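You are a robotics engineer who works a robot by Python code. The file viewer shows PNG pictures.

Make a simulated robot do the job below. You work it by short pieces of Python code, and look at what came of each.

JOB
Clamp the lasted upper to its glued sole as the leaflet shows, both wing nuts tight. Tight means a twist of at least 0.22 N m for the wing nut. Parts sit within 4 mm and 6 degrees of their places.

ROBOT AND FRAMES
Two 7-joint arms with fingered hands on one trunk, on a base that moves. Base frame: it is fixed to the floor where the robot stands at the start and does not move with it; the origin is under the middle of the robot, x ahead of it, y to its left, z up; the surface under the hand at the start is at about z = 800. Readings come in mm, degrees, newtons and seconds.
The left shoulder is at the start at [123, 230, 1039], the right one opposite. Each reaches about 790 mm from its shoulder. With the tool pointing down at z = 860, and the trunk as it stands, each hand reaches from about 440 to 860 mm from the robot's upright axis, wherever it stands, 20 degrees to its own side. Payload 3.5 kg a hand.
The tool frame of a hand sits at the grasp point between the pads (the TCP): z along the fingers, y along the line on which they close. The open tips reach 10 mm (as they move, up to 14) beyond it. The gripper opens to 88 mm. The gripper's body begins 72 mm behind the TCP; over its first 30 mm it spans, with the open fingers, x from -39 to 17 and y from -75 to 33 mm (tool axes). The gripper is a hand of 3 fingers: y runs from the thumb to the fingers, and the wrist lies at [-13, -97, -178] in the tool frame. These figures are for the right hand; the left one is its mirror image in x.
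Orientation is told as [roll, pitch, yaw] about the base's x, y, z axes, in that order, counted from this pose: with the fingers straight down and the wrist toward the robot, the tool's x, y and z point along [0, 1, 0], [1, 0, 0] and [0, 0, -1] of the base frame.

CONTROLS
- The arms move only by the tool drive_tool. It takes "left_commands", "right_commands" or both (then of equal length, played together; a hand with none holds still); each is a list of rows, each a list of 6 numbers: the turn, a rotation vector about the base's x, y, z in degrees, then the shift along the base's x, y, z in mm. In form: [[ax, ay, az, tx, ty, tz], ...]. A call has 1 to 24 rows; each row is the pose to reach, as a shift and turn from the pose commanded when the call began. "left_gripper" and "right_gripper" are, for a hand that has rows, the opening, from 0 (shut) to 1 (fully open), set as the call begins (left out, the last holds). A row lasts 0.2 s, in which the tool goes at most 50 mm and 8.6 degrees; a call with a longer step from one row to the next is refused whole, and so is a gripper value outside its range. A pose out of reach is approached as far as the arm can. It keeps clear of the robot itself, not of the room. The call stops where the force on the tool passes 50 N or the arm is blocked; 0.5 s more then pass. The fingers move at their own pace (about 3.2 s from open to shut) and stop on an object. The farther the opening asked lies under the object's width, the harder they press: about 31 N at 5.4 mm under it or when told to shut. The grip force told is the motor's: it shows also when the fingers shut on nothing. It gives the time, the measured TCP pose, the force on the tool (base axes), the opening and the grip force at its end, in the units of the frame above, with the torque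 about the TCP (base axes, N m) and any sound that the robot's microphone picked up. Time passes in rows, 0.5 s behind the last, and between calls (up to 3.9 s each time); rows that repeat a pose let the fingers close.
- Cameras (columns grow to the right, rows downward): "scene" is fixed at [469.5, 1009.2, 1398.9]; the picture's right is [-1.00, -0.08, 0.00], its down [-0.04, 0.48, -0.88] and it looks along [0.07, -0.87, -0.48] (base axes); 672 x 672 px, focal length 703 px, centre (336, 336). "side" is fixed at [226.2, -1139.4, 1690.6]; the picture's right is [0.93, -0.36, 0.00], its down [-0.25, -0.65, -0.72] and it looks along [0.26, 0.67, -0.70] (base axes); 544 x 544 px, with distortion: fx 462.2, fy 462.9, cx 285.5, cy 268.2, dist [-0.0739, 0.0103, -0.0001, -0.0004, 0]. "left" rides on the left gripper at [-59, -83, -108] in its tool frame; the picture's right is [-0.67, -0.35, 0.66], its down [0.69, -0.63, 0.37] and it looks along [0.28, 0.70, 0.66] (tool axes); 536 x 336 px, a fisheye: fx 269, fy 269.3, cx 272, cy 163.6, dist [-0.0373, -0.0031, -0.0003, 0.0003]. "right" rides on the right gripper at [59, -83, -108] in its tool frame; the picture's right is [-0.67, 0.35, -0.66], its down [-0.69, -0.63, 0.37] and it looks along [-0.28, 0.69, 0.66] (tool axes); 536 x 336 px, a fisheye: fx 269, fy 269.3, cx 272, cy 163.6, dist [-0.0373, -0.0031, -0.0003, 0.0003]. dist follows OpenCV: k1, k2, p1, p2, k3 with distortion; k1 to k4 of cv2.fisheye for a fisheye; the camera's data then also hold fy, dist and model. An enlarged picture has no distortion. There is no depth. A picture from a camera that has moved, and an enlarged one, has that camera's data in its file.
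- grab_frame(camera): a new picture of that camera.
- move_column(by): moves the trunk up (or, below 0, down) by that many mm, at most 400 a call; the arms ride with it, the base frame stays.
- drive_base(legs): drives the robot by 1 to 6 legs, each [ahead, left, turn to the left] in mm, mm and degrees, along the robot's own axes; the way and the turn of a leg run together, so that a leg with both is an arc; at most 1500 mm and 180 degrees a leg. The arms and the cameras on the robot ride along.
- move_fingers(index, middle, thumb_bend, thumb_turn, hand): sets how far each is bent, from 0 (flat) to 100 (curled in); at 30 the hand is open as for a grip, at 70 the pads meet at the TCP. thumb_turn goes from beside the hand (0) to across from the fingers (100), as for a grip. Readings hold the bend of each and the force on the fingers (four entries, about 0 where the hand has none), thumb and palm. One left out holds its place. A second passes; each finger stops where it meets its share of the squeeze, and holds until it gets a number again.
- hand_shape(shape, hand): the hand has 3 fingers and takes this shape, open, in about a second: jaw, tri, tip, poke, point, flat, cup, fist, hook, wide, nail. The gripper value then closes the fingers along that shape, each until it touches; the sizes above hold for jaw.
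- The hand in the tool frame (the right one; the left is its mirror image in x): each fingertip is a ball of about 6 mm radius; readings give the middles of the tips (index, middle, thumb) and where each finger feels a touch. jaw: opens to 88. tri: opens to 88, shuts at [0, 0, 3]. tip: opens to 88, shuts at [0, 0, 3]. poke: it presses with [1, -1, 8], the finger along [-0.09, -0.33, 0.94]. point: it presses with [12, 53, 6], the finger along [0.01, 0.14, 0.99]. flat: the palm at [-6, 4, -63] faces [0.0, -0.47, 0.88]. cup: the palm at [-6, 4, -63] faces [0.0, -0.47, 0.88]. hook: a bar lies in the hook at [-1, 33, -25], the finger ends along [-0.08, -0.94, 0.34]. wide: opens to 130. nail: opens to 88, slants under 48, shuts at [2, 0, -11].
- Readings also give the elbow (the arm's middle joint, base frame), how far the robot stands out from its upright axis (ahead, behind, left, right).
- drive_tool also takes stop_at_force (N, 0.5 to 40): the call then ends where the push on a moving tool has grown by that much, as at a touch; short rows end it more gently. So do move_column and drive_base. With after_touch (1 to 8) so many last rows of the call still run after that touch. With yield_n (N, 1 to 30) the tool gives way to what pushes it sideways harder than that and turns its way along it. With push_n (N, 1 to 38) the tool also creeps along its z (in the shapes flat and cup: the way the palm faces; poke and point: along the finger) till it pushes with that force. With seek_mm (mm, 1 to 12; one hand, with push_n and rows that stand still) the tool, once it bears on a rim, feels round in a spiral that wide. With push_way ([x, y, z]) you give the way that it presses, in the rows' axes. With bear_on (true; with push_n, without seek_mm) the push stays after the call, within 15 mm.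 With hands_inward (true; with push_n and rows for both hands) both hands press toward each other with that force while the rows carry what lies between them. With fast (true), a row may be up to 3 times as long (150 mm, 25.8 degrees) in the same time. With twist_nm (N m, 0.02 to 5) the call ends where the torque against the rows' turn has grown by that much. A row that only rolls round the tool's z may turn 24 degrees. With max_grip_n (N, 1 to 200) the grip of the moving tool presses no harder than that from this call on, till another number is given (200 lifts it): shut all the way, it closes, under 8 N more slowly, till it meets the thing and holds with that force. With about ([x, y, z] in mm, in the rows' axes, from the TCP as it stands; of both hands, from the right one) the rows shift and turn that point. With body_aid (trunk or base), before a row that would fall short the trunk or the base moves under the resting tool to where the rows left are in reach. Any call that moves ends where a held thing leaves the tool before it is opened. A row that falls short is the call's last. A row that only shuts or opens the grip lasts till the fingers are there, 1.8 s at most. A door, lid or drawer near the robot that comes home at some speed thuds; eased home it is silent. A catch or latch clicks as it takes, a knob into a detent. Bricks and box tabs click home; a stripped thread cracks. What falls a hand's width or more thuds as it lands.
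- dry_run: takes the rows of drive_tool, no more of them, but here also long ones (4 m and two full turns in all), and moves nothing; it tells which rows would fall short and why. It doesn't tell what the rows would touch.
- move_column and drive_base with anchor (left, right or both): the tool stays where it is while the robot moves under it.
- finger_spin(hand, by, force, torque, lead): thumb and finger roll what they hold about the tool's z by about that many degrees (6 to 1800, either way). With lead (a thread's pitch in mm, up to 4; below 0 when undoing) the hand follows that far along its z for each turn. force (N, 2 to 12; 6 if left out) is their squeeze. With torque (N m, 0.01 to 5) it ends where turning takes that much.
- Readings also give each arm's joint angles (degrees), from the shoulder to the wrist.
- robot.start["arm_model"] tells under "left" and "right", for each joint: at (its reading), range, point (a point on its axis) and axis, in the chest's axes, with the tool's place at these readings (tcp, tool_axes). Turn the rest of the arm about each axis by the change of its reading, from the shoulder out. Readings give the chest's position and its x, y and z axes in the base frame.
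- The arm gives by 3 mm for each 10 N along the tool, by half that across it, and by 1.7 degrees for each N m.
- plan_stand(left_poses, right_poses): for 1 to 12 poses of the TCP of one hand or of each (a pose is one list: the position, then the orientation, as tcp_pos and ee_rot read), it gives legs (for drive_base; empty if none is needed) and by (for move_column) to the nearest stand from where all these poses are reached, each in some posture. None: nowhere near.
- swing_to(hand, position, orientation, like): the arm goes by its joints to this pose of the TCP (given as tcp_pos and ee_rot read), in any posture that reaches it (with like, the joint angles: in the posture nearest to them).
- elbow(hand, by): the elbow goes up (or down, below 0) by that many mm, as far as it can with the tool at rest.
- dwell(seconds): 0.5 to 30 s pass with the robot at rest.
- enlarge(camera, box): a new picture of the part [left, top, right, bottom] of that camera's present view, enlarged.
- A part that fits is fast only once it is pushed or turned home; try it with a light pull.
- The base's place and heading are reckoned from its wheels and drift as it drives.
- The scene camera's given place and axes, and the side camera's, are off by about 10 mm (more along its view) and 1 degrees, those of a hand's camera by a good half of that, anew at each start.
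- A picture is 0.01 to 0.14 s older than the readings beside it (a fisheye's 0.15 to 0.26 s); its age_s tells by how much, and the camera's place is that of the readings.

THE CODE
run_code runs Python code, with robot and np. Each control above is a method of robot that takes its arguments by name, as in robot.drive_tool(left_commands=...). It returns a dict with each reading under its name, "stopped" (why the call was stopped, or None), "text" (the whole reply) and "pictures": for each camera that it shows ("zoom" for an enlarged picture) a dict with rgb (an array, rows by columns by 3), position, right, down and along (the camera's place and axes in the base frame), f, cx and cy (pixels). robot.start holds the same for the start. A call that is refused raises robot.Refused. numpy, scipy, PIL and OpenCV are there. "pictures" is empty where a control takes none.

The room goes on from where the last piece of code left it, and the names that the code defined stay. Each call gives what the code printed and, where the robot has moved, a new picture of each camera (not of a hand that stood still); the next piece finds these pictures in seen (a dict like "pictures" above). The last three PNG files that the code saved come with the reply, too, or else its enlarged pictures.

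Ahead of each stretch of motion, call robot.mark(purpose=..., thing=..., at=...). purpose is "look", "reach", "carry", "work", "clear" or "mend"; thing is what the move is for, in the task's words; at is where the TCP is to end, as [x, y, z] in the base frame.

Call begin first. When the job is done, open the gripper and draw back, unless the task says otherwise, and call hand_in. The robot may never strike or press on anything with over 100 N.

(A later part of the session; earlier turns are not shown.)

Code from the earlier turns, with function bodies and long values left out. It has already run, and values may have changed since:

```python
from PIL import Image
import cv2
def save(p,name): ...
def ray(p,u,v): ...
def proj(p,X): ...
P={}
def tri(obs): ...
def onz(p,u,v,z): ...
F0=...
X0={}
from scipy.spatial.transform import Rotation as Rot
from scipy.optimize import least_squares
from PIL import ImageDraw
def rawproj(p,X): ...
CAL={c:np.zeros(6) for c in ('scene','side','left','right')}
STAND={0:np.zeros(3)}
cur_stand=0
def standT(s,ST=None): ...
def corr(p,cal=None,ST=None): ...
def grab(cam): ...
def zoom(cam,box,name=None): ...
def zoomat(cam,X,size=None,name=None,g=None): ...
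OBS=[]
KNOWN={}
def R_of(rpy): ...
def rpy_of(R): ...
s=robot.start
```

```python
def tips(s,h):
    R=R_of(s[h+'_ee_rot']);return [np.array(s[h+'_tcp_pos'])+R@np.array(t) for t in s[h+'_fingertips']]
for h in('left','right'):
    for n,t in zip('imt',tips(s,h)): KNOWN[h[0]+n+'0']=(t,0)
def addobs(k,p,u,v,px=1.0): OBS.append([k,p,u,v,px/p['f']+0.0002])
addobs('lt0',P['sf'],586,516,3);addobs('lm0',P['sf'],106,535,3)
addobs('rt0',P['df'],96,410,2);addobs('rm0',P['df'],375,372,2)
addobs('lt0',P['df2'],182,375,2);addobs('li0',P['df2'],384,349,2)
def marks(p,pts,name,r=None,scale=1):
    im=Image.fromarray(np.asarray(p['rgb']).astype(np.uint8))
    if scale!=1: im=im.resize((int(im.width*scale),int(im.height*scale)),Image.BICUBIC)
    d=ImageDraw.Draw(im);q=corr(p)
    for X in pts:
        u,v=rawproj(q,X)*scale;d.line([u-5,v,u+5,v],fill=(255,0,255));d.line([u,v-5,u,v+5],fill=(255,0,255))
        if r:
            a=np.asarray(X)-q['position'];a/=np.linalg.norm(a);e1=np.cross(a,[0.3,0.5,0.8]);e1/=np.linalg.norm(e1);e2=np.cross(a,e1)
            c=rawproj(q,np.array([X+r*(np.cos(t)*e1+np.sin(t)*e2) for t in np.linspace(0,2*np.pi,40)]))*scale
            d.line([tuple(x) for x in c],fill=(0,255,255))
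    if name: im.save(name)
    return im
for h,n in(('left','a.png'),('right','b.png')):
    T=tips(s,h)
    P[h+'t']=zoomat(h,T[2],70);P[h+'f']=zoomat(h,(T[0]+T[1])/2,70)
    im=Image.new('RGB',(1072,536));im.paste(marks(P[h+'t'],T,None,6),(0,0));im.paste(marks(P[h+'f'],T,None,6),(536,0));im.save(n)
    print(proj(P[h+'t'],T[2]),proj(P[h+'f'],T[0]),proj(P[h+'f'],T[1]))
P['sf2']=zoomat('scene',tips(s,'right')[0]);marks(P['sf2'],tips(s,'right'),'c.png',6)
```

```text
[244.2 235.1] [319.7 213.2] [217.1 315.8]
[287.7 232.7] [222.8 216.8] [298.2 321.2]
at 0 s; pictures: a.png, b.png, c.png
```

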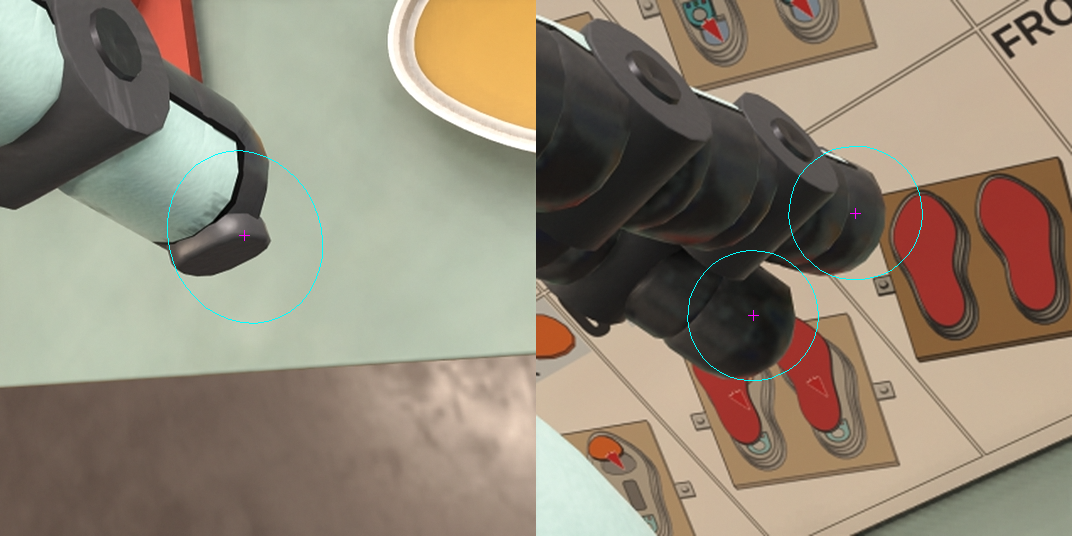

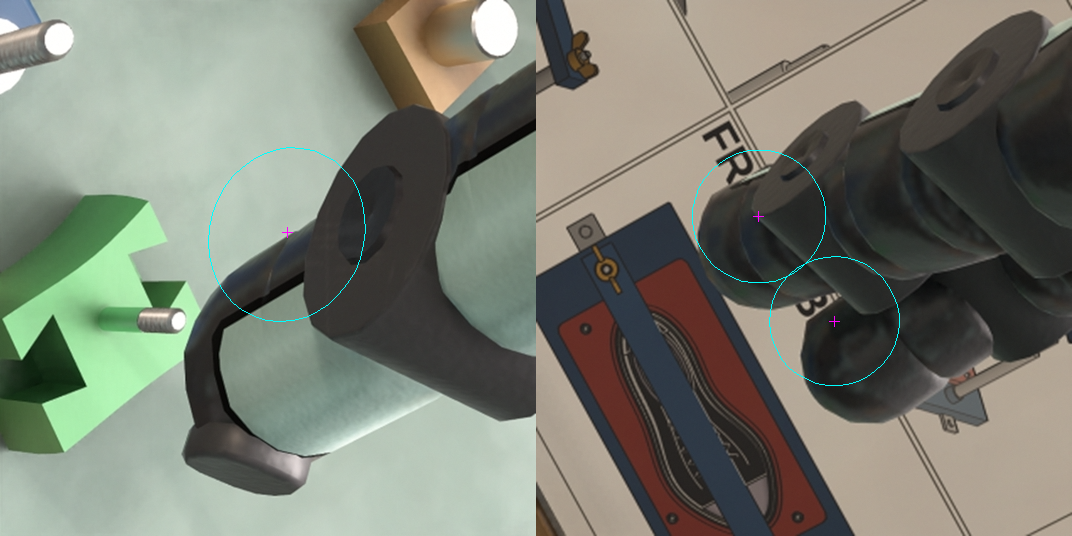

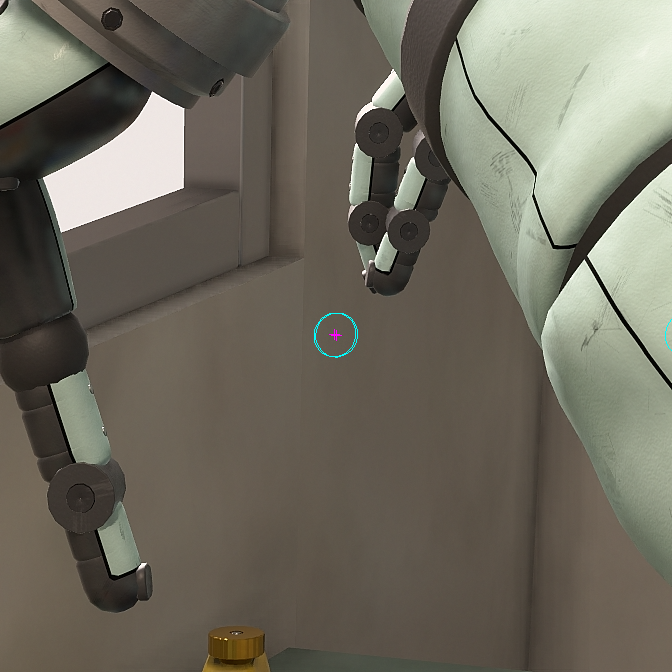

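```python
addobs('ri0',P['sf2'],390,274,3)
addobs('lt0',P['leftt'],192,165,10);addobs('li0',P['leftf'],285,212,6);addobs('lm0',P['leftf'],197,314,6)
addobs('rt0',P['rightt'],264,358,10);addobs('ri0',P['rightf'],226,244,6);addobs('rm0',P['rightf'],330,358,6)
XP={}
EXTRA=[]  # functions of point dict -> residual list
def BA(verbose=True,show=2.5):
    global XP
    from collections import Counter
    cnt=Counter(o[0] for o in OBS)
    names=[k for k in cnt if cnt[k]>=2 or k in KNOWN or k in XP]
    obs=[o for o in OBS if o[0] in names]
    for k in names:
        if k not in XP:
            XP[k]=np.array(KNOWN[k][0]) if k in KNOWN else tri([(corr(o[1]),o[2],o[3]) for o in obs if o[0]==k])[0]
    cams=list(CAL);sts=[k for k in STAND if k!=0]
    x0=np.concatenate([CAL[c] for c in cams]+[STAND[k] for k in sts]+[XP[k] for k in names])
    def un(x):
        cal={c:x[6*i:6*i+6] for i,c in enumerate(cams)};o=24
        ST={0:np.zeros(3)};ST.update({k:x[o+3*i:o+3*i+3] for i,k in enumerate(sts)});o+=3*len(sts)
        return cal,ST,{k:x[o+3*i:o+3*i+3] for i,k in enumerate(names)}
    # vectorised data
    Rn=[];
    for o in obs:
        R=np.stack([o[1]['right'],o[1]['down'],o[1]['along']],1);U,_,Vt=np.linalg.svd(R);Rn.append(U@Vt)
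    Rn=np.array(Rn);Pn=np.array([o[1]['position'] for o in obs])
    dc=np.array([[(o[2]-o[1]['cx'])/o[1]['f'],(o[3]-o[1]['cy'])/o[1].get('fy',o[1]['f']),1] for o in obs]);dc/=np.linalg.norm(dc,axis=1)[:,None]
    ci=np.array([cams.index(o[1]['cam']) for o in obs]);pi=np.array([names.index(o[0]) for o in obs])
    allst=[0]+sts
    si=np.array([allst.index(o[1]['stand']) if o[1]['cam'] in('left','right') else 0 for o in obs]);sg=np.array([o[4] for o in obs])
    def robs(x):
        C=x[:24].reshape(4,6);S=np.vstack([np.zeros(3),x[24:24+3*len(sts)].reshape(-1,3)]);X=x[24+3*len(sts):].reshape(-1,3)
        Rc=Rot.from_rotvec(C[:,3:],degrees=True).as_matrix()[ci]
        Rs=Rot.from_rotvec(np.c_[np.zeros((len(S),2)),S[:,2]],degrees=True).as_matrix()[si];ts=np.c_[S[:,:2],np.zeros(len(S))][si]
        Xr=np.einsum('nji,nj->ni',Rs,X[pi]-ts)
        d=np.einsum('nji,nj->ni',Rn,Xr-Pn)-C[ci,:3];d=np.einsum('nji,nj->ni',Rc,d)
        L=np.linalg.norm(d,axis=1);return (d/L[:,None]-dc),L
    def f(x):
        cal,ST,X=un(x);e,L=robs(x);r=[(e/sg[:,None]).ravel()]
        for c in cams:
            r.append(cal[c]/(np.array([10,10,20,1,1,1]) if c in('scene','side') else np.array([5,5,8,.6,.6,.6])))
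        for k in sts: r.append(ST[k]/np.array([15,15,1.5]))
        for k in names:
            if k in KNOWN:
                Rs,ts=standT(KNOWN[k][1],ST);r.append((X[k]-(Rs@KNOWN[k][0]+ts))/0.6)
        for g in EXTRA: r.append(np.atleast_1d(g(X)))
        return np.concatenate(r)
    sol=least_squares(f,x0,loss='soft_l1',f_scale=2)
    cal,ST,X=un(sol.x);CAL.update(cal);STAND.update(ST);XP.update(X)
    cov=np.linalg.inv(sol.jac.T@sol.jac+1e-9*np.eye(len(x0)));sd=np.sqrt(np.diag(cov));sc,ss,sx=un(sd)
    e,L=robs(sol.x);en=np.linalg.norm(e,axis=1)
    if verbose:
        with np.printoptions(precision=2):
            for c in cams: print(c,CAL[c],'+-',sc[c])
            for k in sts: print('stand',k,STAND[k],'+-',ss[k])
        for k in names:
            if verbose is True or k in verbose: print(k,XP[k],'+-',sx[k],' res mm',' '.join('%s:%.1f'%(o[1]['cam'][:2],en[i]*L[i]) for i,o in enumerate(obs) if o[0]==k))
EXTRA.append(lambda X:np.r_[(X['tipA'][2]-X['tipB'][2])/0.2,(X['shA'][2]-X['shB'][2])/0.2,(X['p1'][2]-X['p2'][2])/.2,(X['p1'][2]-X['p3'][2])/.2,(X['bhA'][2]-X['bhB'][2])/.3,(X['h1'][2]-X['h2'][2])/.2,(X['h1'][2]-X['h3'][2])/.2,(X['tipA']-X['shA'])[:2]/.2,(X['tipB']-X['shB'])[:2]/.2])
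BA()
```

```text
scene [ 7.04  0.5   6.05 -0.56 -1.15  0.58] +- [3.35 3.06 7.23 0.18 0.21 0.25]
side [-0.71 -8.07  1.02 -0.01 -0.68 -0.13] +- [3.9  2.91 7.41 0.18 0.22 0.24]
left [ 3.64 -1.25 -9.83 -0.51 -0.19  0.57] +- [1.01 1.08 2.27 0.29 0.27 0.37]
right [-0.29 -2.85 11.34 -0.   -0.11 -0.06] +- [1.06 1.09 1.58 0.31 0.32 0.26]
tipA [510.  -49.6 983.7] +- [1.3 1.9 1.5]  res mm sc:0.2 si:0.9 ri:0.5
tipB [ 404.1 -303.6  983.7] +- [1.4 1.7 1.5]  res mm sc:0.5 si:0.8 ri:0.4
shA [510.  -49.6 949.8] +- [1.3 1.9 1.7]  res mm sc:0.1 si:0.4 ri:0.7
shB [ 404.1 -303.6  949.8] +- [1.4 1.7 1.7]  res mm sc:0.4 si:0.2 ri:0.7
p1 [461.1 -65.  827.9] +- [1.9 2.4 2.4]  res mm sc:0.2 si:0.5 ri:0.5
p2 [ 386.  -212.2  828. ] +- [2.  2.3 2.4]  res mm sc:0.5 si:0.4 ri:0.7
p3 [ 451.  -287.8  827.9] +- [2.1 2.5 2.4]  res mm sc:0.4 si:0.7 ri:0.3
bhA [ 689.7 -123.8  899.9] +- [2.2 2.4 2.3]  res mm sc:0.2 si:0.2 ri:0.5
bhB [ 583.9 -377.8  899.9] +- [2.2 2.6 2.3]  res mm sc:0.2 si:0.3 ri:0.6
pin [ 540.5 -480.3  850. ] +- [2.4 3.  2.8]  res mm sc:0.3 si:0.5 ri:0.4
last [ 627.3 -786.9  876. ] +- [3.5 4.2 3.6]  res mm sc:0.1 si:0.0
n1 [ 559.3 -289.6  809.3] +- [2.3 2.6 2.8]  res mm sc:0.4 si:0.4 ri:1.0
n2 [ 512.8 -379.5  811.8] +- [2.7 3.2 3.9]  res mm si:0.1 ri:0.4
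h1 [737.4 515.6 805.4] +- [2.6 4.1 3.3]  res mm sc:0.1 si:0.3 le:0.4
h2 [659.2 369.3 805.5] +- [2.3 3.3 3.3]  res mm sc:0.1 si:0.4
h3 [723.1 292.7 805.4] +- [2.5 2.8 3.3]  res mm sc:0.2 si:0.2 le:0.4
kn [874.2 396.4 810.4] +- [3.2 3.7 3.6]  res mm sc:0.2 si:0.2 le:0.4
lt0 [ 495.4  119.9 1184.4] +- [0.6 0.6 0.5]  res mm sc:0.5 si:0.5 le:0.3
lm0 [ 595.2  129.3 1182. ] +- [0.5 0.5 0.5]  res mm sc:0.4 le:0.1
rt0 [ 332.9 -268.2 1182.4] +- [0.5 0.5 0.6]  res mm si:0.7 ri:0.0
rm0 [ 433.1 -277.5 1180.1] +- [0.5 0.5 0.6]  res mm si:0.5 ri:0.5
li0 [ 594.4  115.  1182.9] +- [0.6 0.5 0.6]  res mm si:1.0 le:0.2
ri0 [ 432.7 -263.9 1181.3] +- [0.5 0.5 0.6]  res mm sc:0.6 ri:0.4
at 0 s; pictures: none, as the robot has not moved
```

```python
O=(XP['tipA']+XP['tipB'])/2;O[2]=0
e2=XP['tipA']-XP['tipB'];e2[2]=0;e2/=np.linalg.norm(e2);e1=np.array([e2[1],-e2[0],0]);ez=np.array([0,0,1.])
print(O,np.degrees(np.arctan2(e1[1],e1[0])))
def toB(X): d=np.asarray(X)-O;return np.stack([d@e1,d@e2,d[...,2]],-1)
def frB(a,b,z): return O+a*e1+b*e2+z*ez
for k in XP: print(k,toB(XP[k]))
def ortho(p,a0,a1,b0,b1,z,s=4,grid=20,name=None):
    # picture: right = -b, up = +a
    q=corr(p);bb,aa=np.meshgrid(b1-(np.arange(int((b1-b0)*s))+.5)/s,a1-(np.arange(int((a1-a0)*s))+.5)/s)
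    X=O+aa[...,None]*e1+bb[...,None]*e2+z*ez
    uv=rawproj(q,X.reshape(-1,3)).reshape(*aa.shape,2).astype(np.float32)-0.5
    im=Image.fromarray(cv2.remap(np.asarray(p['rgb']).astype(np.uint8),uv[...,0],uv[...,1],cv2.INTER_CUBIC))
    if grid:
        d=ImageDraw.Draw(im,'RGBA')
        for a in np.arange(np.ceil(a0/grid)*grid,a1,grid):
            d.line([0,(a1-a)*s,im.width,(a1-a)*s],fill=(0,0,255,70));d.text((2,(a1-a)*s),'%d'%a,fill=(0,0,120))
        for b in np.arange(np.ceil(b0/grid)*grid,b1,grid):
            d.line([(b1-b)*s,0,(b1-b)*s,im.height],fill=(0,0,255,70));d.text(((b1-b)*s+2,2),'%d'%b,fill=(0,0,120))
    if name: im.save(name)
    return im
ortho(P['s2'],-50,130,500,790,805.4,name='a.png')
ortho(P['l2'],-90,90,180,440,820,name='b.png')
ortho(P['r1'],-120,260,-320,240,815,s=2,name='c.png');
```

```text
[ 457.1 -176.6    0. ] -22.621397887689902
tipA [  0.  137.6 983.7]
tipB [   0.  -137.6  983.7]
shA [ -0.  137.6 949.8]
shB [  -0.  -137.6  949.8]
p1 [-39.2 104.6 827.9]
p2 [-51.9 -60.2 828. ]
p3 [  37.1 -105.   827.9]
bhA [194.5 138.2 899.9]
bhB [ 194.5 -136.9  899.9]
pin [ 193.8 -248.2  850. ]
last [ 391.9 -497.9  876. ]
n1 [137.9 -65.  809.3]
n2 [ 129.5 -165.8  811.8]
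h1 [ -7.4 746.8 805.4]
h2 [-23.4 581.6 805.5]
h3 [ 65.1 535.5 805.4]
kn [164.6 689.4 810.4]
lt0 [ -78.6  288.5 1184.4]
lm0 [   9.9  335.5 1182. ]
rt0 [ -79.4 -132.3 1182.4]
rm0 [  16.6 -102.4 1180.1]
li0 [  14.6  322.  1182.9]
ri0 [  11.   -89.9 1181.3]
at 0 s; pictures: a.png, b.png, c.png
```

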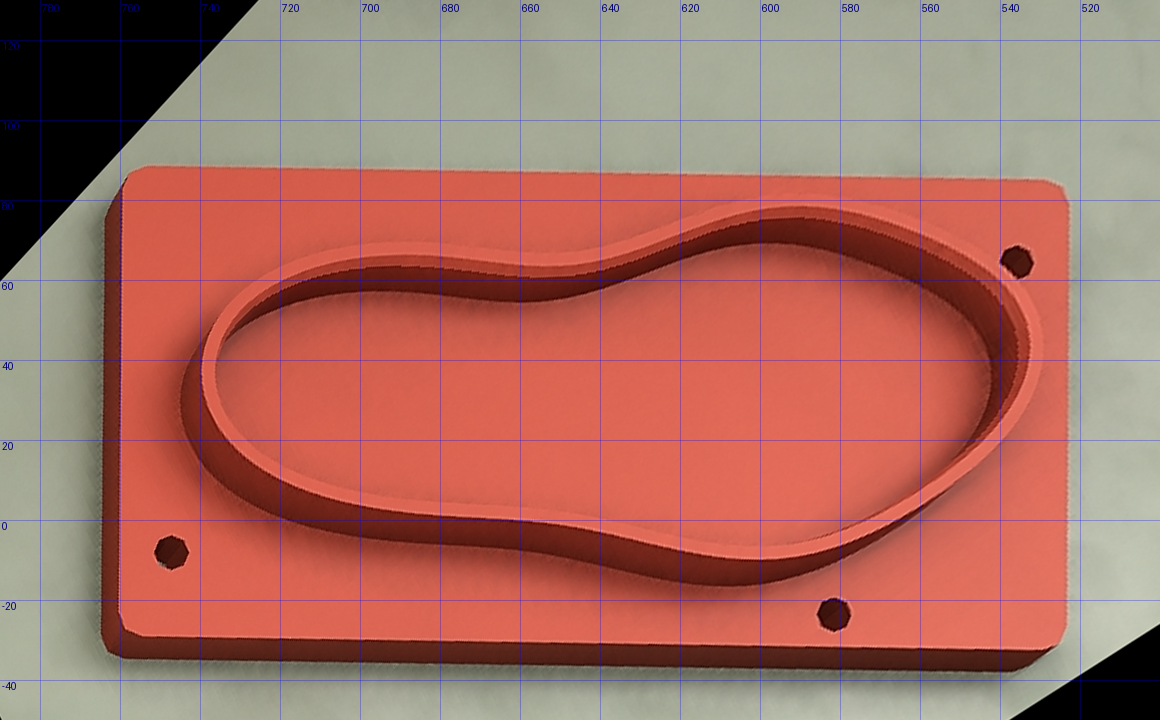

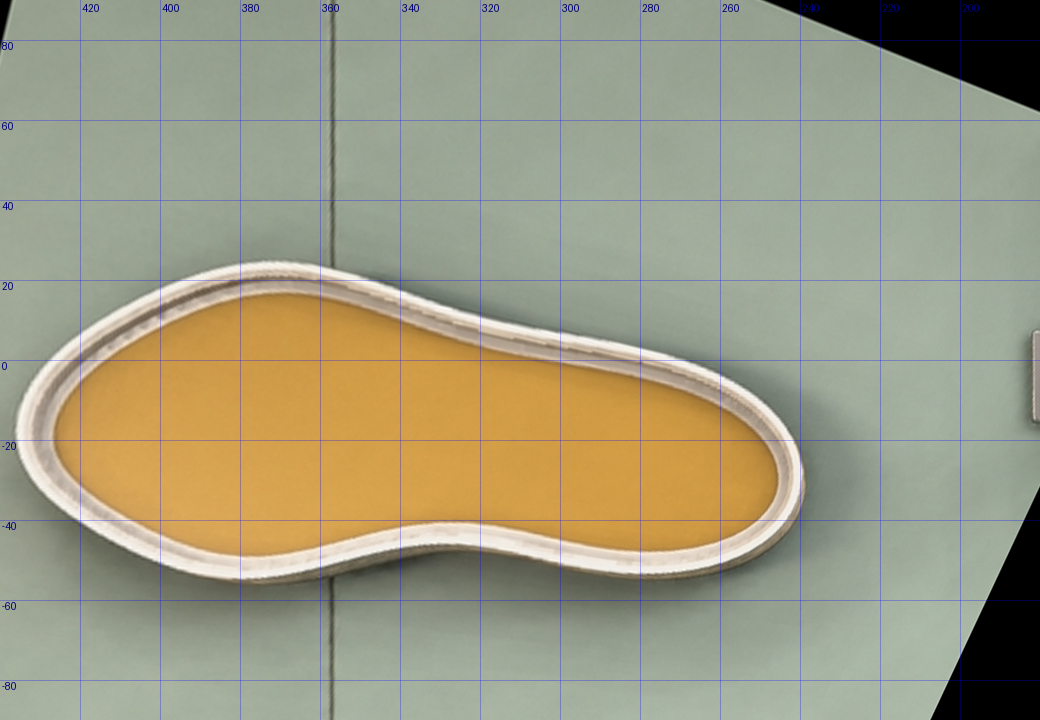

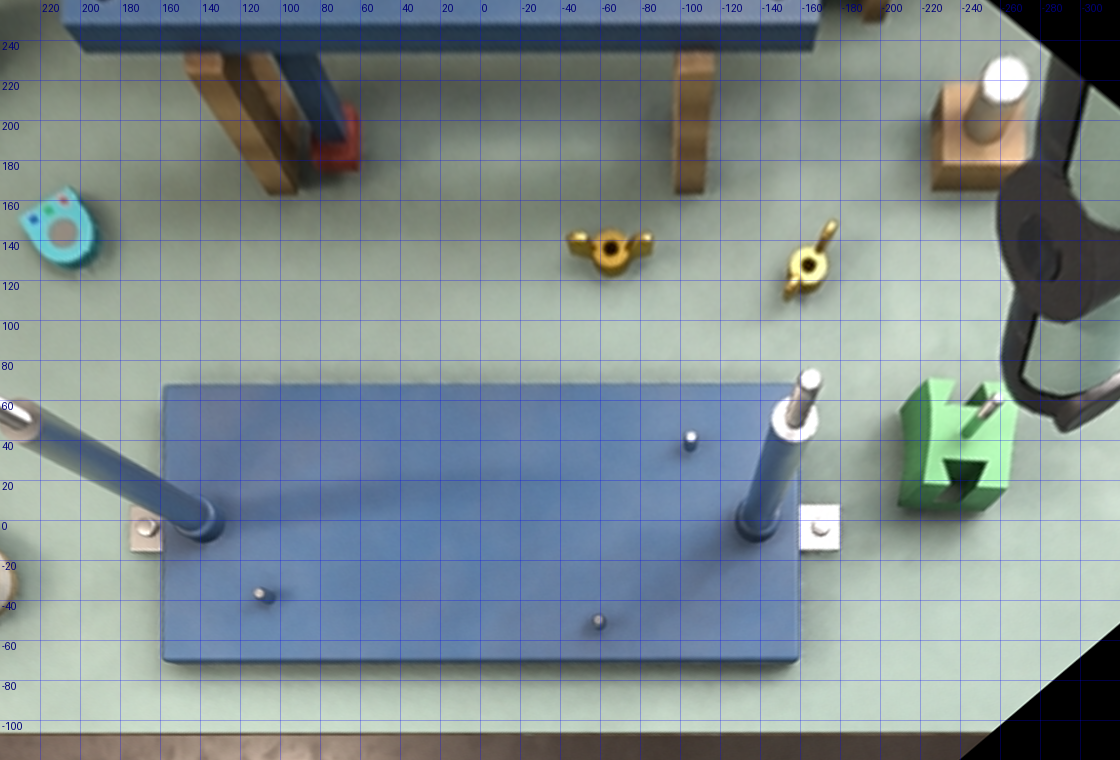

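```python
BY=np.degrees(np.arctan2(e1[1],e1[0]))
def RB(yaw,pitch=0,roll=0): return R_of([roll,pitch,BY+yaw])
S=dict(robot.start)
def pose(h): return np.array(S[h+'_tcp_pos'],float),R_of(S[h+'_ee_rot'])
def rows_abs(h,poses,base=None):
    p0,R0=base or pose(h)
    return [list(map(float,np.r_[Rot.from_matrix(R@R0.T).as_rotvec(degrees=True),np.asarray(p)-p0])) for p,R in poses]
def dry(h,poses):
    r=robot.dry_run(**{h+'_commands':rows_abs(h,poses)});print(r['text']);return r
r=dry('left',[(frB(28,652,900),RB(0)),(frB(28,652,815),RB(0)),(frB(28,652,900),RB(0)),(frB(0,350,1030),RB(0)),(frB(0,10,1030),RB(0)),(frB(0,10,830),RB(0))])
print(r.keys())
r=dry('left',[(frB(-20,335,900),RB(-7)),(frB(-20,335,812),RB(-7)),(frB(-20,335,1030),RB(-7)),(frB(0,200,1030),RB(-90)),(frB(0,10,1030),RB(-150)),(frB(0,10,1030),RB(-180)),(frB(0,10,840),RB(-180))])
P['d4']=zoomat('side',XP['last']+[0,-50,-40],110)
ortho(P['d4'],300,520,-720,-420,815,s=3,name='a.png')
ortho(P['d4'],300,520,-720,-420,876,s=3,name='b.png')
P['s4']=zoomat('scene',XP['last']+[0,-50,-40],70,'c.png')
```

```text
every row is in reach
left fingertips at the last pose, as now bent (base frame): [[504.0, -190.0, 831.0], [510.0, -177.0, 830.0], [414.0, -147.0, 832.0]]
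dict_keys(['stopped', 'text', 'every row is in reach', 'left fingertips at the last pose, as now bent (base frame)', 'pictures'])
left hand would fall short: row 5, 6, 7 (row 5: joint 5 at its end (1 is at the shoulder); short by 118.0 mm and 37.0 degrees; no clear posture reaches the last pose from here; it does with the base 0.0 mm ahead and -100.0 to the left; it does with the tool turned by [-12.0, -28.0, 0.0] degrees about the base axes; with body_aid the robot looks for a place from which the rows are in reach)
left fingertips at the last pose, as now bent (base frame): [[417.0, -143.0, 841.0], [411.0, -155.0, 840.0], [507.0, -186.0, 842.0]]
at 0 s; pictures: scene, side, a.png, b.png, c.png
```

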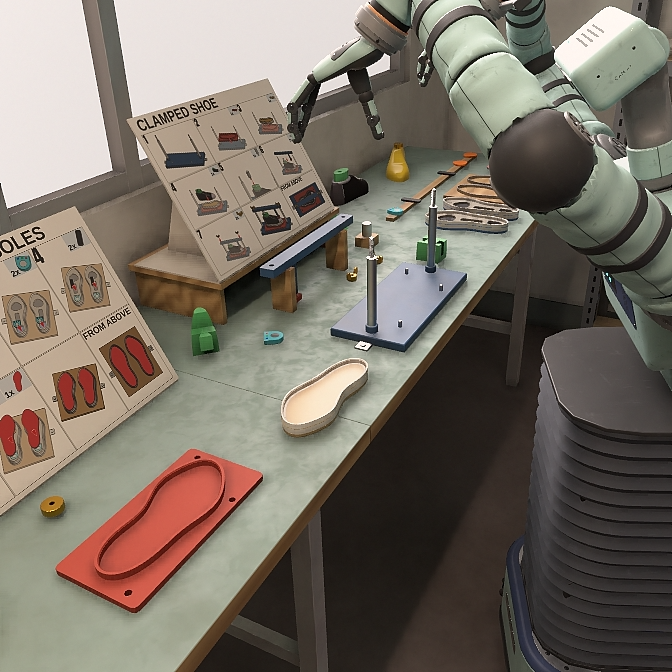

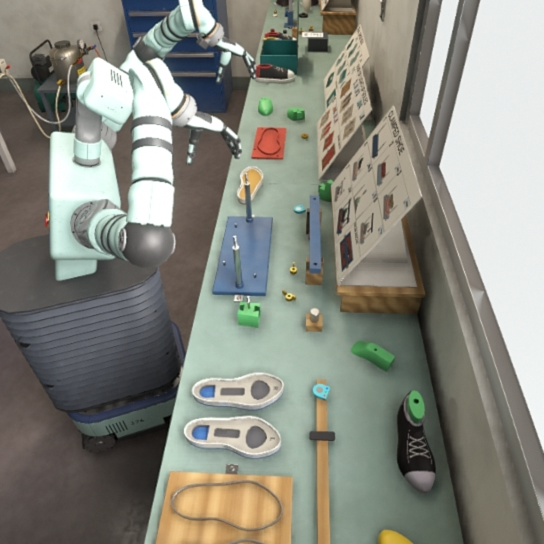

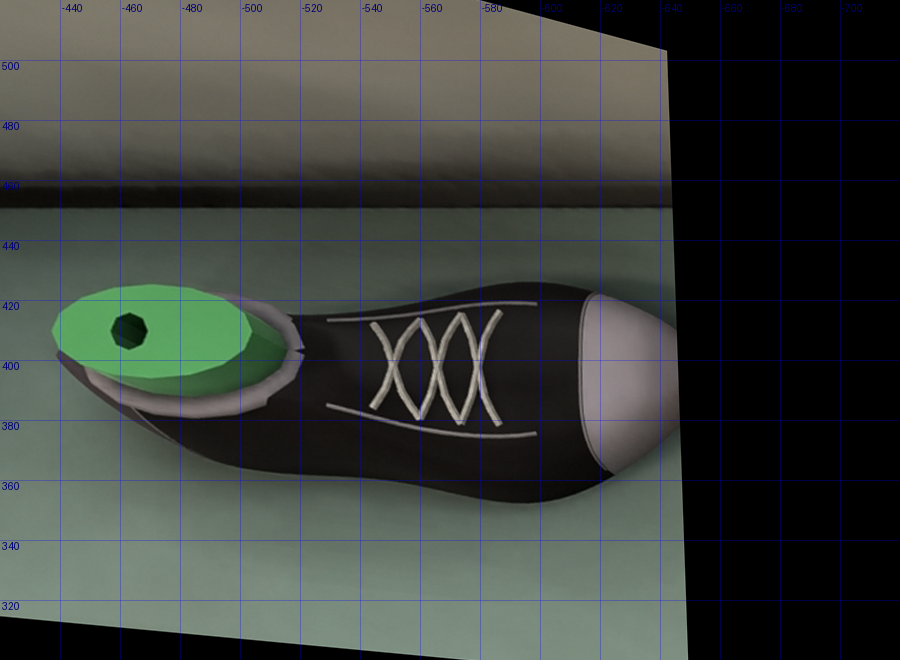

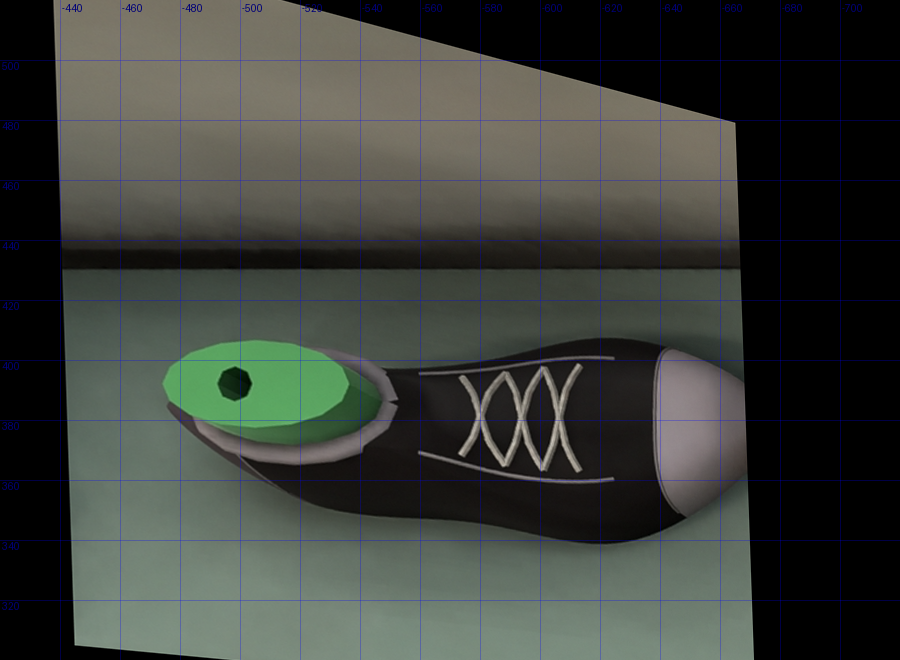

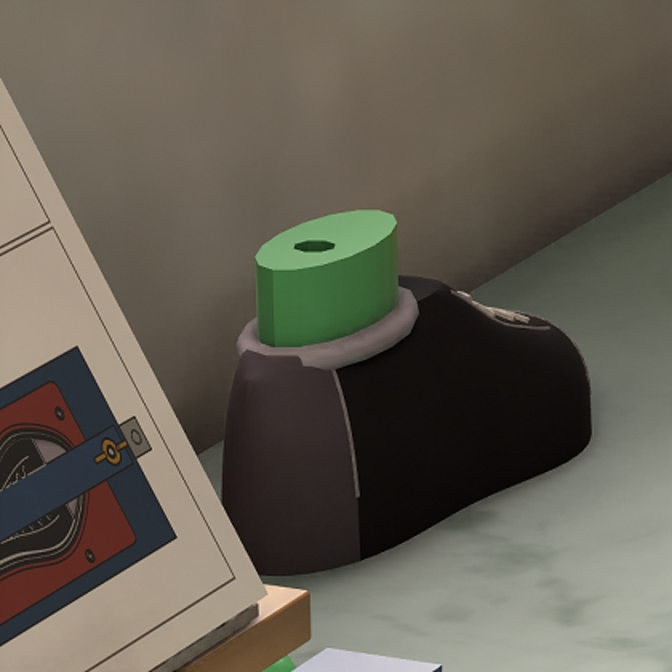

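```python
AM=robot.start['arm_model']
def rodr(ax,a):
    K=np.array([[0,-ax[2],ax[1]],[ax[2],0,-ax[0]],[-ax[1],ax[0],0]]);return np.eye(3)+np.sin(a)*K+(1-np.cos(a))*K@K
MOD={h:dict(at=np.array(AM[h]['at']),rng=np.array(AM[h]['range']),pt=np.array(AM[h]['point']),ax=np.array(AM[h]['axis'])/np.linalg.norm(AM[h]['axis'],axis=1)[:,None],tcp=np.array(AM[h]['tcp']),R=np.array(AM[h]['tool_axes']).T) for h in AM}
def chest(s=None):
    s=s or S;return np.array(s['chest position']),np.array(s['chest axes']).T
def fk(h,q,ch=None,full=False):
    m=MOD[h];cp,cR=ch or chest();R=cR.copy();t=cp.copy();pts=[];axs=[]
    for i in range(7):
        pts.append(R@m['pt'][i]+t);axs.append(R@m['ax'][i])
        Ri=rodr(m['ax'][i],np.radians(q[i]-m['at'][i]));t=t+R@(m['pt'][i]-Ri@m['pt'][i]);R=R@Ri
    p=R@m['tcp']+t;Rt=R@m['R']
    if full: return p,Rt,np.array(pts),np.array(axs)
    return p,Rt
def ik(h,p,R,q0,ch=None,it=60):
    q=np.array(q0,float);rng=MOD[h]['rng']
    for k in range(it):
        pc,Rc,pts,axs=fk(h,q,ch,True)
        e=np.r_[p-pc,200*Rot.from_matrix(R@Rc.T).as_rotvec()]
        if np.linalg.norm(e)<0.5: break
        J=np.vstack([np.cross(axs,pc-pts).T,200*axs.T])
        n=np.linalg.norm(e);ee=e*min(1,80/n)
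        act=np.ones(7,bool)
        for _ in range(3):
            Ja=J*act;dq=np.degrees(Ja.T@np.linalg.solve(Ja@Ja.T+100*np.eye(6),ee))
            bad=((q+dq<rng[:,0]+2)|(q+dq>rng[:,1]-2))&act&((q<=rng[:,0]+2.01)|(q>=rng[:,1]-2.01))
            if not bad.any(): break
            act&=~bad
        q=np.clip(q+dq,rng[:,0]+2,rng[:,1]-2)
    return q,np.linalg.norm(e)
for h in('left','right'):
    p,R,pts,axs=fk(h,S[h+'_joint angles'],full=True);print(p,rpy_of(R));print(pts);print((pts-p)@R, axs[-1]@R*100)
rg=np.random.default_rng(0)
def sols(h,p,R,ch=None,n=30):
    out=[]
    for i in range(n):
        q0=rg.uniform(*MOD[h]['rng'].T);q,e=ik(h,p,R,q0,ch)
        if e<1: out.append(q)
    return out
for h in('left','right'):
  for nm,p in(('fix',frB(0,10,840)),('fixhi',frB(0,0,1000)),('sole',frB(-20,335,812)),('bar',frB(194,10,892))):
    for y in(0,90,-90,180):
        so=sols(h,p,RB(y),n=20);print(h,nm,y,len(so),[list(np.round(q).astype(int).tolist()) for q in so[:3]])
```

```text
[ 541.3  120.5 1189.1] [-0.  -0.1  0.1]
[[  99.6  172.6 1011. ]
 [ 122.3  229.7 1038.7]
 [ 183.9  273.7 1087.9]
 [ 335.1  351.7 1215.5]
 [ 383.   292.6 1274. ]
 [ 444.2  133.2 1366.9]
 [ 477.4  133.3 1323. ]]
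[[  52.8 -441.9  177.6]
 [ 109.8 -419.1  149.9]
 [ 153.7 -357.4  100.7]
 [ 231.4 -205.8  -26.8]
 [ 172.2 -158.   -85.2]
 [  12.7  -96.8 -177.9]
 [  12.7  -63.8 -133.9]] [ -0.  -60.2 -79.9]
[ 377.6 -269.  1186.2] [-0.1 -0.2  0.1]
[[  99.6 -173.5 1011. ]
 [ 121.7 -230.3 1039.5]
 [ 143.7 -311.1 1073.6]
 [ 205.6 -486.6 1176.7]
 [ 236.7 -433.1 1250.1]
 [ 280.1 -281.5 1363.7]
 [ 313.3 -281.5 1319.9]]
[[  96.1 -278.5  174. ]
 [  39.2 -256.4  145.6]
 [ -41.7 -234.4  111.7]
 [-217.4 -172.3    9.2]
 [-164.1 -140.8  -64.1]
 [ -12.7  -96.9 -177.9]
 [ -12.7  -63.8 -133.9]] [ 0.  60.2 79.9]
left fix 0 8 [[118, 17, -85, 97, -146, 89, -116], [125, 17, -91, 97, -139, 81, -109], [82, 0, -49, 96, 155, 132, -170]]
left fix 90 1 [[138, -13, -109, 46, -108, 124, -79]]
left fix -90 12 [[151, 2, -145, 75, -118, -56, -92], [139, 15, -123, 76, -162, -46, -70], [75, -19, -7, 75, 162, 144, 70]]
left fix 180 0 []
left fixhi 0 3 [[168, 18, -116, 89, -74, 51, -122], [167, 18, -115, 89, 131, -52, 86], [168, 18, -116, 89, -74, 51, -122]]
left fixhi 90 3 [[154, -15, -116, 27, -112, 151, -118], [153, -15, -112, 27, -118, 153, -119], [156, -16, -121, 27, -104, 148, -116]]
left fixhi -90 9 [[109, 9, -39, 67, -121, 110, 113], [101, -17, 3, 66, 121, -162, 31], [113, 14, -48, 67, 135, -101, -2]]
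left fixhi 180 0 []
left sole 0 7 [[65, 55, -39, 114, -157, 93, -168], [57, -18, 24, 114, 116, 139, 95], [143, 53, -144, 114, -139, 23, -86]]
left sole 90 8 [[61, -17, 6, 95, 47, 162, 160], [106, 45, -86, 97, -161, 137, -91], [61, -18, 7, 95, 10, -160, 123]]
left sole -90 11 [[70, 35, -20, 77, 136, -134, -20], [122, 53, -123, 78, -34, 70, 59], [88, 55, -64, 78, -88, 94, 76]]
left sole 180 5 [[128, -10, 145, 55, -3, 129, -78], [105, 34, -85, 55, -136, 156, -45], [116, 32, -111, 55, -98, 134, -33]]
left bar 0 0 []
left bar 90 0 []
left bar -90 0 []
left bar 180 0 []
right fix 0 6 [[106, 68, -85, 139, -160, 116, -100], [105, 68, -84, 139, -160, 117, -100], [73, 57, -47, 138, 156, 161, -150]]
right fix 90 13 [[147, -15, 145, 126, 69, 114, 0], [76, 85, -57, 127, -99, 58, 157], [143, -20, 139, 126, -29, -122, -99]]
right fix -90 7 [[106, 50, -82, 107, -150, 162, -59], [117, 51, -96, 107, -124, 137, -42], [111, 51, -89, 107, -134, 147, -48]]
right fix 180 11 [[106, 64, -88, 97, -79, 106, 39], [136, -21, 134, 96, 12, 142, -78], [136, -21, 133, 96, -56, -143, -146]]
right fixhi 0 9 [[113, 73, -58, 132, 137, -140, 156], [149, 77, -102, 133, -123, 105, -109], [167, 73, -123, 132, 119, -89, 130]]
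right fixhi 90 13 [[-20, 130, 55, 112, 157, -60, -12], [104, 91, -59, 120, -81, 76, 148], [160, 90, -127, 120, 151, -57, -10]]
right fixhi -90 3 [[144, 56, -106, 102, -119, 152, -66], [140, 56, -100, 102, -129, 162, -73], [140, 56, -100, 102, -129, 162, -73]]
right fixhi 180 11 [[157, -6, 141, 90, -24, 161, -86], [118, 67, -78, 91, -84, 134, 32], [103, 62, -54, 91, -104, 150, 30]]
right sole 0 1 [[80, -21, -21, 62, 108, 134, -165]]
right sole 90 12 [[120, 24, -102, 74, 119, -36, 12], [83, 9, -39, 73, -153, 90, 149], [109, 25, -85, 74, 105, -50, 20]]
right sole -90 0 []
right sole 180 0 []
right bar 0 7 [[71, 3, 20, 98, 100, 143, 132], [68, 11, 12, 98, 106, 149, 136], [146, -13, 139, 99, -76, -47, -22]]
right bar 90 10 [[137, 15, 145, 74, -63, -100, -87], [107, -1, 89, 75, 65, 162, 4], [107, -1, 89, 75, 30, -162, -31]]
right bar -90 9 [[117, 41, -98, 55, -150, 150, -98], [104, -10, 68, 54, -42, -144, 140], [134, -1, 145, 54, -127, -103, 136]]
right bar 180 0 []
at 0 s; pictures: none, as the robot has not moved
```

```python
r=dry('left',[(frB(0,10,1030),RB(0)),(frB(0,10,830),RB(0)),(frB(0,10,1030),RB(0)),(frB(-10,170,1030),RB(-70)),(frB(-20,335,1000),RB(-140)),(frB(-20,325,900),RB(-184)),(frB(-20,325,812),RB(-184)),(frB(-20,325,900),RB(-184)),(frB(-20,335,1000),RB(-140)),(frB(-10,170,1030),RB(-70)),(frB(0,10,1030),RB(0)),(frB(0,10,840),RB(0))])
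r=dry('right',[(frB(194,10,1000),RB(0)),(frB(194,10,892),RB(0)),(frB(194,10,1000),RB(0)),(frB(60,0,1100),RB(0)),(frB(20,0,1100),RB(60)),(frB(0,0,1100),RB(120)),(frB(0,-10,1100),RB(179.9)),(frB(0,-10,960),RB(179.9))])
r=dry('right',[(frB(392,-525,1000),RB(0)),(frB(392,-525,862),RB(0))])
def pl(p,R): return [float(x) for x in np.r_[p,rpy_of(R)]]
print(robot.plan_stand(right_poses=[pl(frB(392,-525,950),RB(0)),pl(frB(392,-525,850),RB(0))])['text'])
print(robot.plan_stand(right_poses=[pl(frB(392,-525,950),RB(0)),pl(frB(392,-525,850),RB(0)),pl(frB(0,30,880),RB(0)),pl(frB(0,30,1080),RB(0))])['text'])
```

```text
left hand would fall short: row 5, 6, 7, 8, 9, 10 (row 5: joint 5 at its end (1 is at the shoulder); short by 96.0 mm and 41.0 degrees; another posture of the arm reaches the last pose; with body_aid the robot looks for a place from which the rows are in reach)
left fingertips at the last pose, as now bent (base frame): [[504.0, -190.0, 841.0], [510.0, -177.0, 840.0], [414.0, -147.0, 842.0]]
right hand would fall short: row 6, 7, 8 (row 6: joint 5 at its end (1 is at the shoulder); short by 5.0 mm and 12.0 degrees; another posture of the arm reaches the last pose; with body_aid the robot looks for a place from which the rows are in reach)
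right fingertips at the last pose, as now bent (base frame): [[404.0, -172.0, 960.0], [408.0, -158.0, 960.0], [497.0, -205.0, 961.0]]
right hand would fall short: row 1, 2 (row 1: the arm is stretched; short by 138.0 mm and 5.0 degrees; no clear posture reaches the last pose from here; it does with the base 0.0 mm ahead and -200.0 to the left; with body_aid the robot looks for a place from which the rows are in reach)
right fingertips at the last pose, as now bent (base frame): [[662.0, -826.0, 862.0], [657.0, -840.0, 862.0], [569.0, -793.0, 863.0]]
legs: [[75.0, -225.0, 0.0]]
by: 0.0
legs: [[75.0, -225.0, 0.0]]
by: 0.0
at 0 s; pictures: scene, side
```

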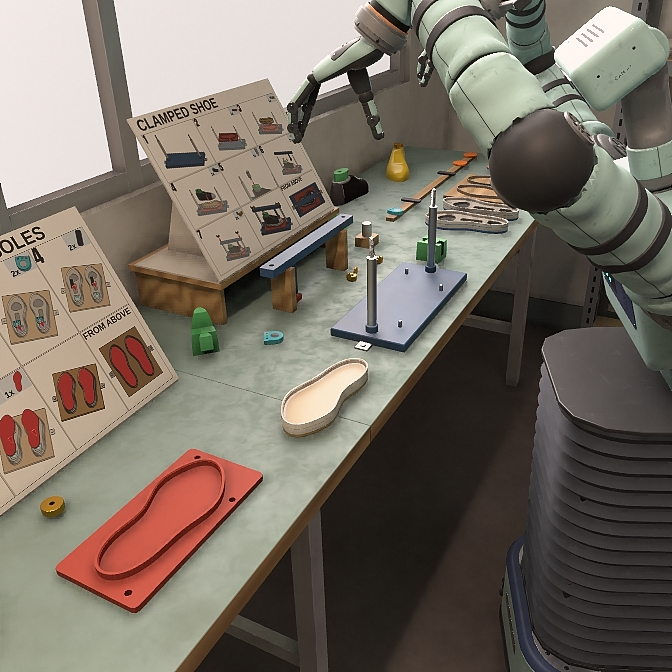

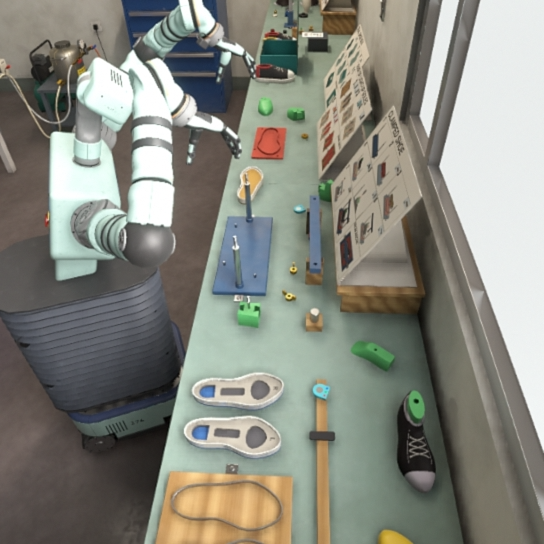

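```python
def manifold(h,p,R,ch=None,n=80):
    so=sols(h,p,R,ch,n);out=[]
    for q in so:
        _,_,pts,_=fk(h,q,ch,True);out.append(np.r_[q,pts[3]])
    return np.array(out)
def summ(h,p,R,ch=None,n=80,nm=''):
    M=manifold(h,p,R,ch,n)
    print('==',h,nm,len(M))
    if not len(M): return
    for sg in(1,-1):
        m=M[(np.sign(M[:,5])==sg)&(M[:,2]<60)&(M[:,0]>20)]
        if len(m):
            m=m[np.argsort(m[:,9])];idx=np.unique(np.linspace(0,len(m)-1,4).astype(int))
            for i in idx: print('  ',np.round(m[i]).astype(int))
for y in(-4,45,90,135,176,-135): summ('left',frB(-20,325,812 if y in(-4,176) else 900),RB(y),nm='sole %d'%y)
summ('left',frB(28,652,815),RB(0),nm='cradle')
summ('left',frB(0,10,830),RB(0),nm='fix')
summ('left',frB(0,10,1030),RB(0),nm='fixhi')
```

```text
== left sole -4 36
   [ 51  10   1 113 148 136 126 303 249 775]
   [ 55 -13  19 114 120 143  96 288 138 784]
   [  75   62  -53  115 -146   80 -159  343  436  967]
   [ 144   52 -145  114 -141   19  -84  355  322 1208]
   [  51    4    5  113   68 -140   45  299  223  772]
   [  57  -18   24  114   46 -142   21  285  114  794]
   [  96   69  -80  115   77  -62   71  350  434 1047]
   [ 143   53 -143  114   52  -21  101  355  330 1204]
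== left sole 45 31
   [ 68 -16  10 112  65 162 115 321 104 832]
   [ 68 -16  10 112  65 162 115 321 104 832]
   [ 68 -16  11 112  66 160 116 320 102 833]
   [ 160   41 -144  113 -103   51  -81  316  254 1271]
   [  68  -16   10  112   30 -162   80  321  104  832]
   [  69  -20   14  112   16 -151   67  312   84  838]
   [ 108   59  -75  114  103 -116  139  384  380 1083]
   [ 160   40 -145  113  104  -50  125  315  250 1272]
== left sole 90 16
   [ 118   47  -87   97 -154  142  -97  405  310 1114]
   [ 121   47  -91   97 -148  137  -93  403  307 1124]
   [ 128   46 -101   97 -134  124  -85  394  296 1155]
   [ 156   28 -143   96  -83   79  -72  335  190 1250]
   [ 110   46  -76   97  147 -162 -151  412  315 1078]
   [ 117   47  -86   97  137 -144 -165  406  311 1109]
   [ 149   36 -132   96  136  -91  162  355  230 1232]
   [ 157   27 -145   96  143  -77  151  331  182 1253]
== left sole 135 6
   [ 121   38  -95   73 -145  159  -81  414  262 1115]
   [ 129   36 -108   73 -120  140  -68  405  246 1147]
   [ 136   33 -121   73 -103  127  -63  394  225 1172]
   [ 145   24 -141   73  -77  112  -64  372  179 1202]
== left sole 176 23
   [ 106   33  -85   57 -137  156  -46  427  259 1031]
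   [ 120   30 -117   57  -92  129  -34  422  230 1087]
   [ 124   27 -129   56  -77  122  -35  418  211 1104]
   [ 130   21 -145   56  -60  117  -39  410  181 1119]
   [ 130   21 -145   56 -162 -117 -141  410  181 1119]
   [ 130   21 -145   56 -162 -117 -141  410  181 1119]
== left sole -135 27
   [ 102   42  -62   58 -124  153    7  418  308 1036]
   [ 104   43  -67   58 -116  148   10  417  310 1046]
   [ 126   42 -117   58  -64  122   10  405  281 1134]
   [ 133   37 -135   58  -48  118    3  400  254 1157]
   [ 126   42 -117   58 -160 -122  -87  405  281 1134]
   [ 130   39 -127   58 -154 -119  -92  402  267 1147]
== left cradle 36
   [ 81  32  41  38 162  98 100 398 334 941]
   [ 82  31  44  38 159  99  99 399 330 942]
   [  94   63  -84   38  -71   58  128  368  413 1026]
   [ 112   56 -144   38   -7   50  110  386  378 1073]
   [ 78  38  22  38  60 -95 -14 388 357 939]
   [ 85  29  56  38  28 -99 -25 405 318 949]
   [ 78  53 -23  38  96 -79 -10 370 401 965]
   [ 112   56 -143   38 -162  -50  -44  386  379 1072]
== left fix 35
   [ 70 -11 -39  96 132 137 170 324 105 835]
   [ 114   16  -82   97 -152   93 -119  419  162 1051]
   [ 168   -5 -135   96  -82   18  -79  252   26 1223]
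   [ 168   -4 -135   96  -84   18  -79  254   27 1224]
   [  62  -20  -32   95   41 -136   80  282   75  818]
   [  66  -16  -35   95   48 -137   87  302   89  824]
   [  77   -3  -46   96   66 -133  102  358  129  862]
   [ 130   16  -98   97   88  -72  118  397  141 1130]
== left fixhi 24
   [ 109    1  -34   87  153  156  170  399  104 1027]
   [ 125   18  -58   87 -149  117 -147  403  156 1126]
   [ 136   23  -73   88 -128   99 -135  382  168 1181]
   [ 168   21 -114   88  -74   56 -127  271  136 1288]
   [ 108   -1  -31   87  110 -162  127  396   97 1019]
   [ 150   25  -91   88  120  -79   98  341  165 1238]
   [ 163   23 -107   88  129  -62   88  294  148 1276]
   [ 168   21 -114   88  136  -55   82  271  136 1288]
at 0 s; pictures: none, as the robot has not moved
```

```python
P['s5']=zoom('scene',[85,450,235,600])
ortho(P['s5'],-40,100,520,770,814.4,s=5,grid=10,name='a.png')
P['s6']=zoom('scene',[268,340,380,452],'c.png')
ortho(P['s6'],-90,90,180,440,820,name='b.png');
```

```text
at 0 s; pictures: a.png, c.png, b.png
```

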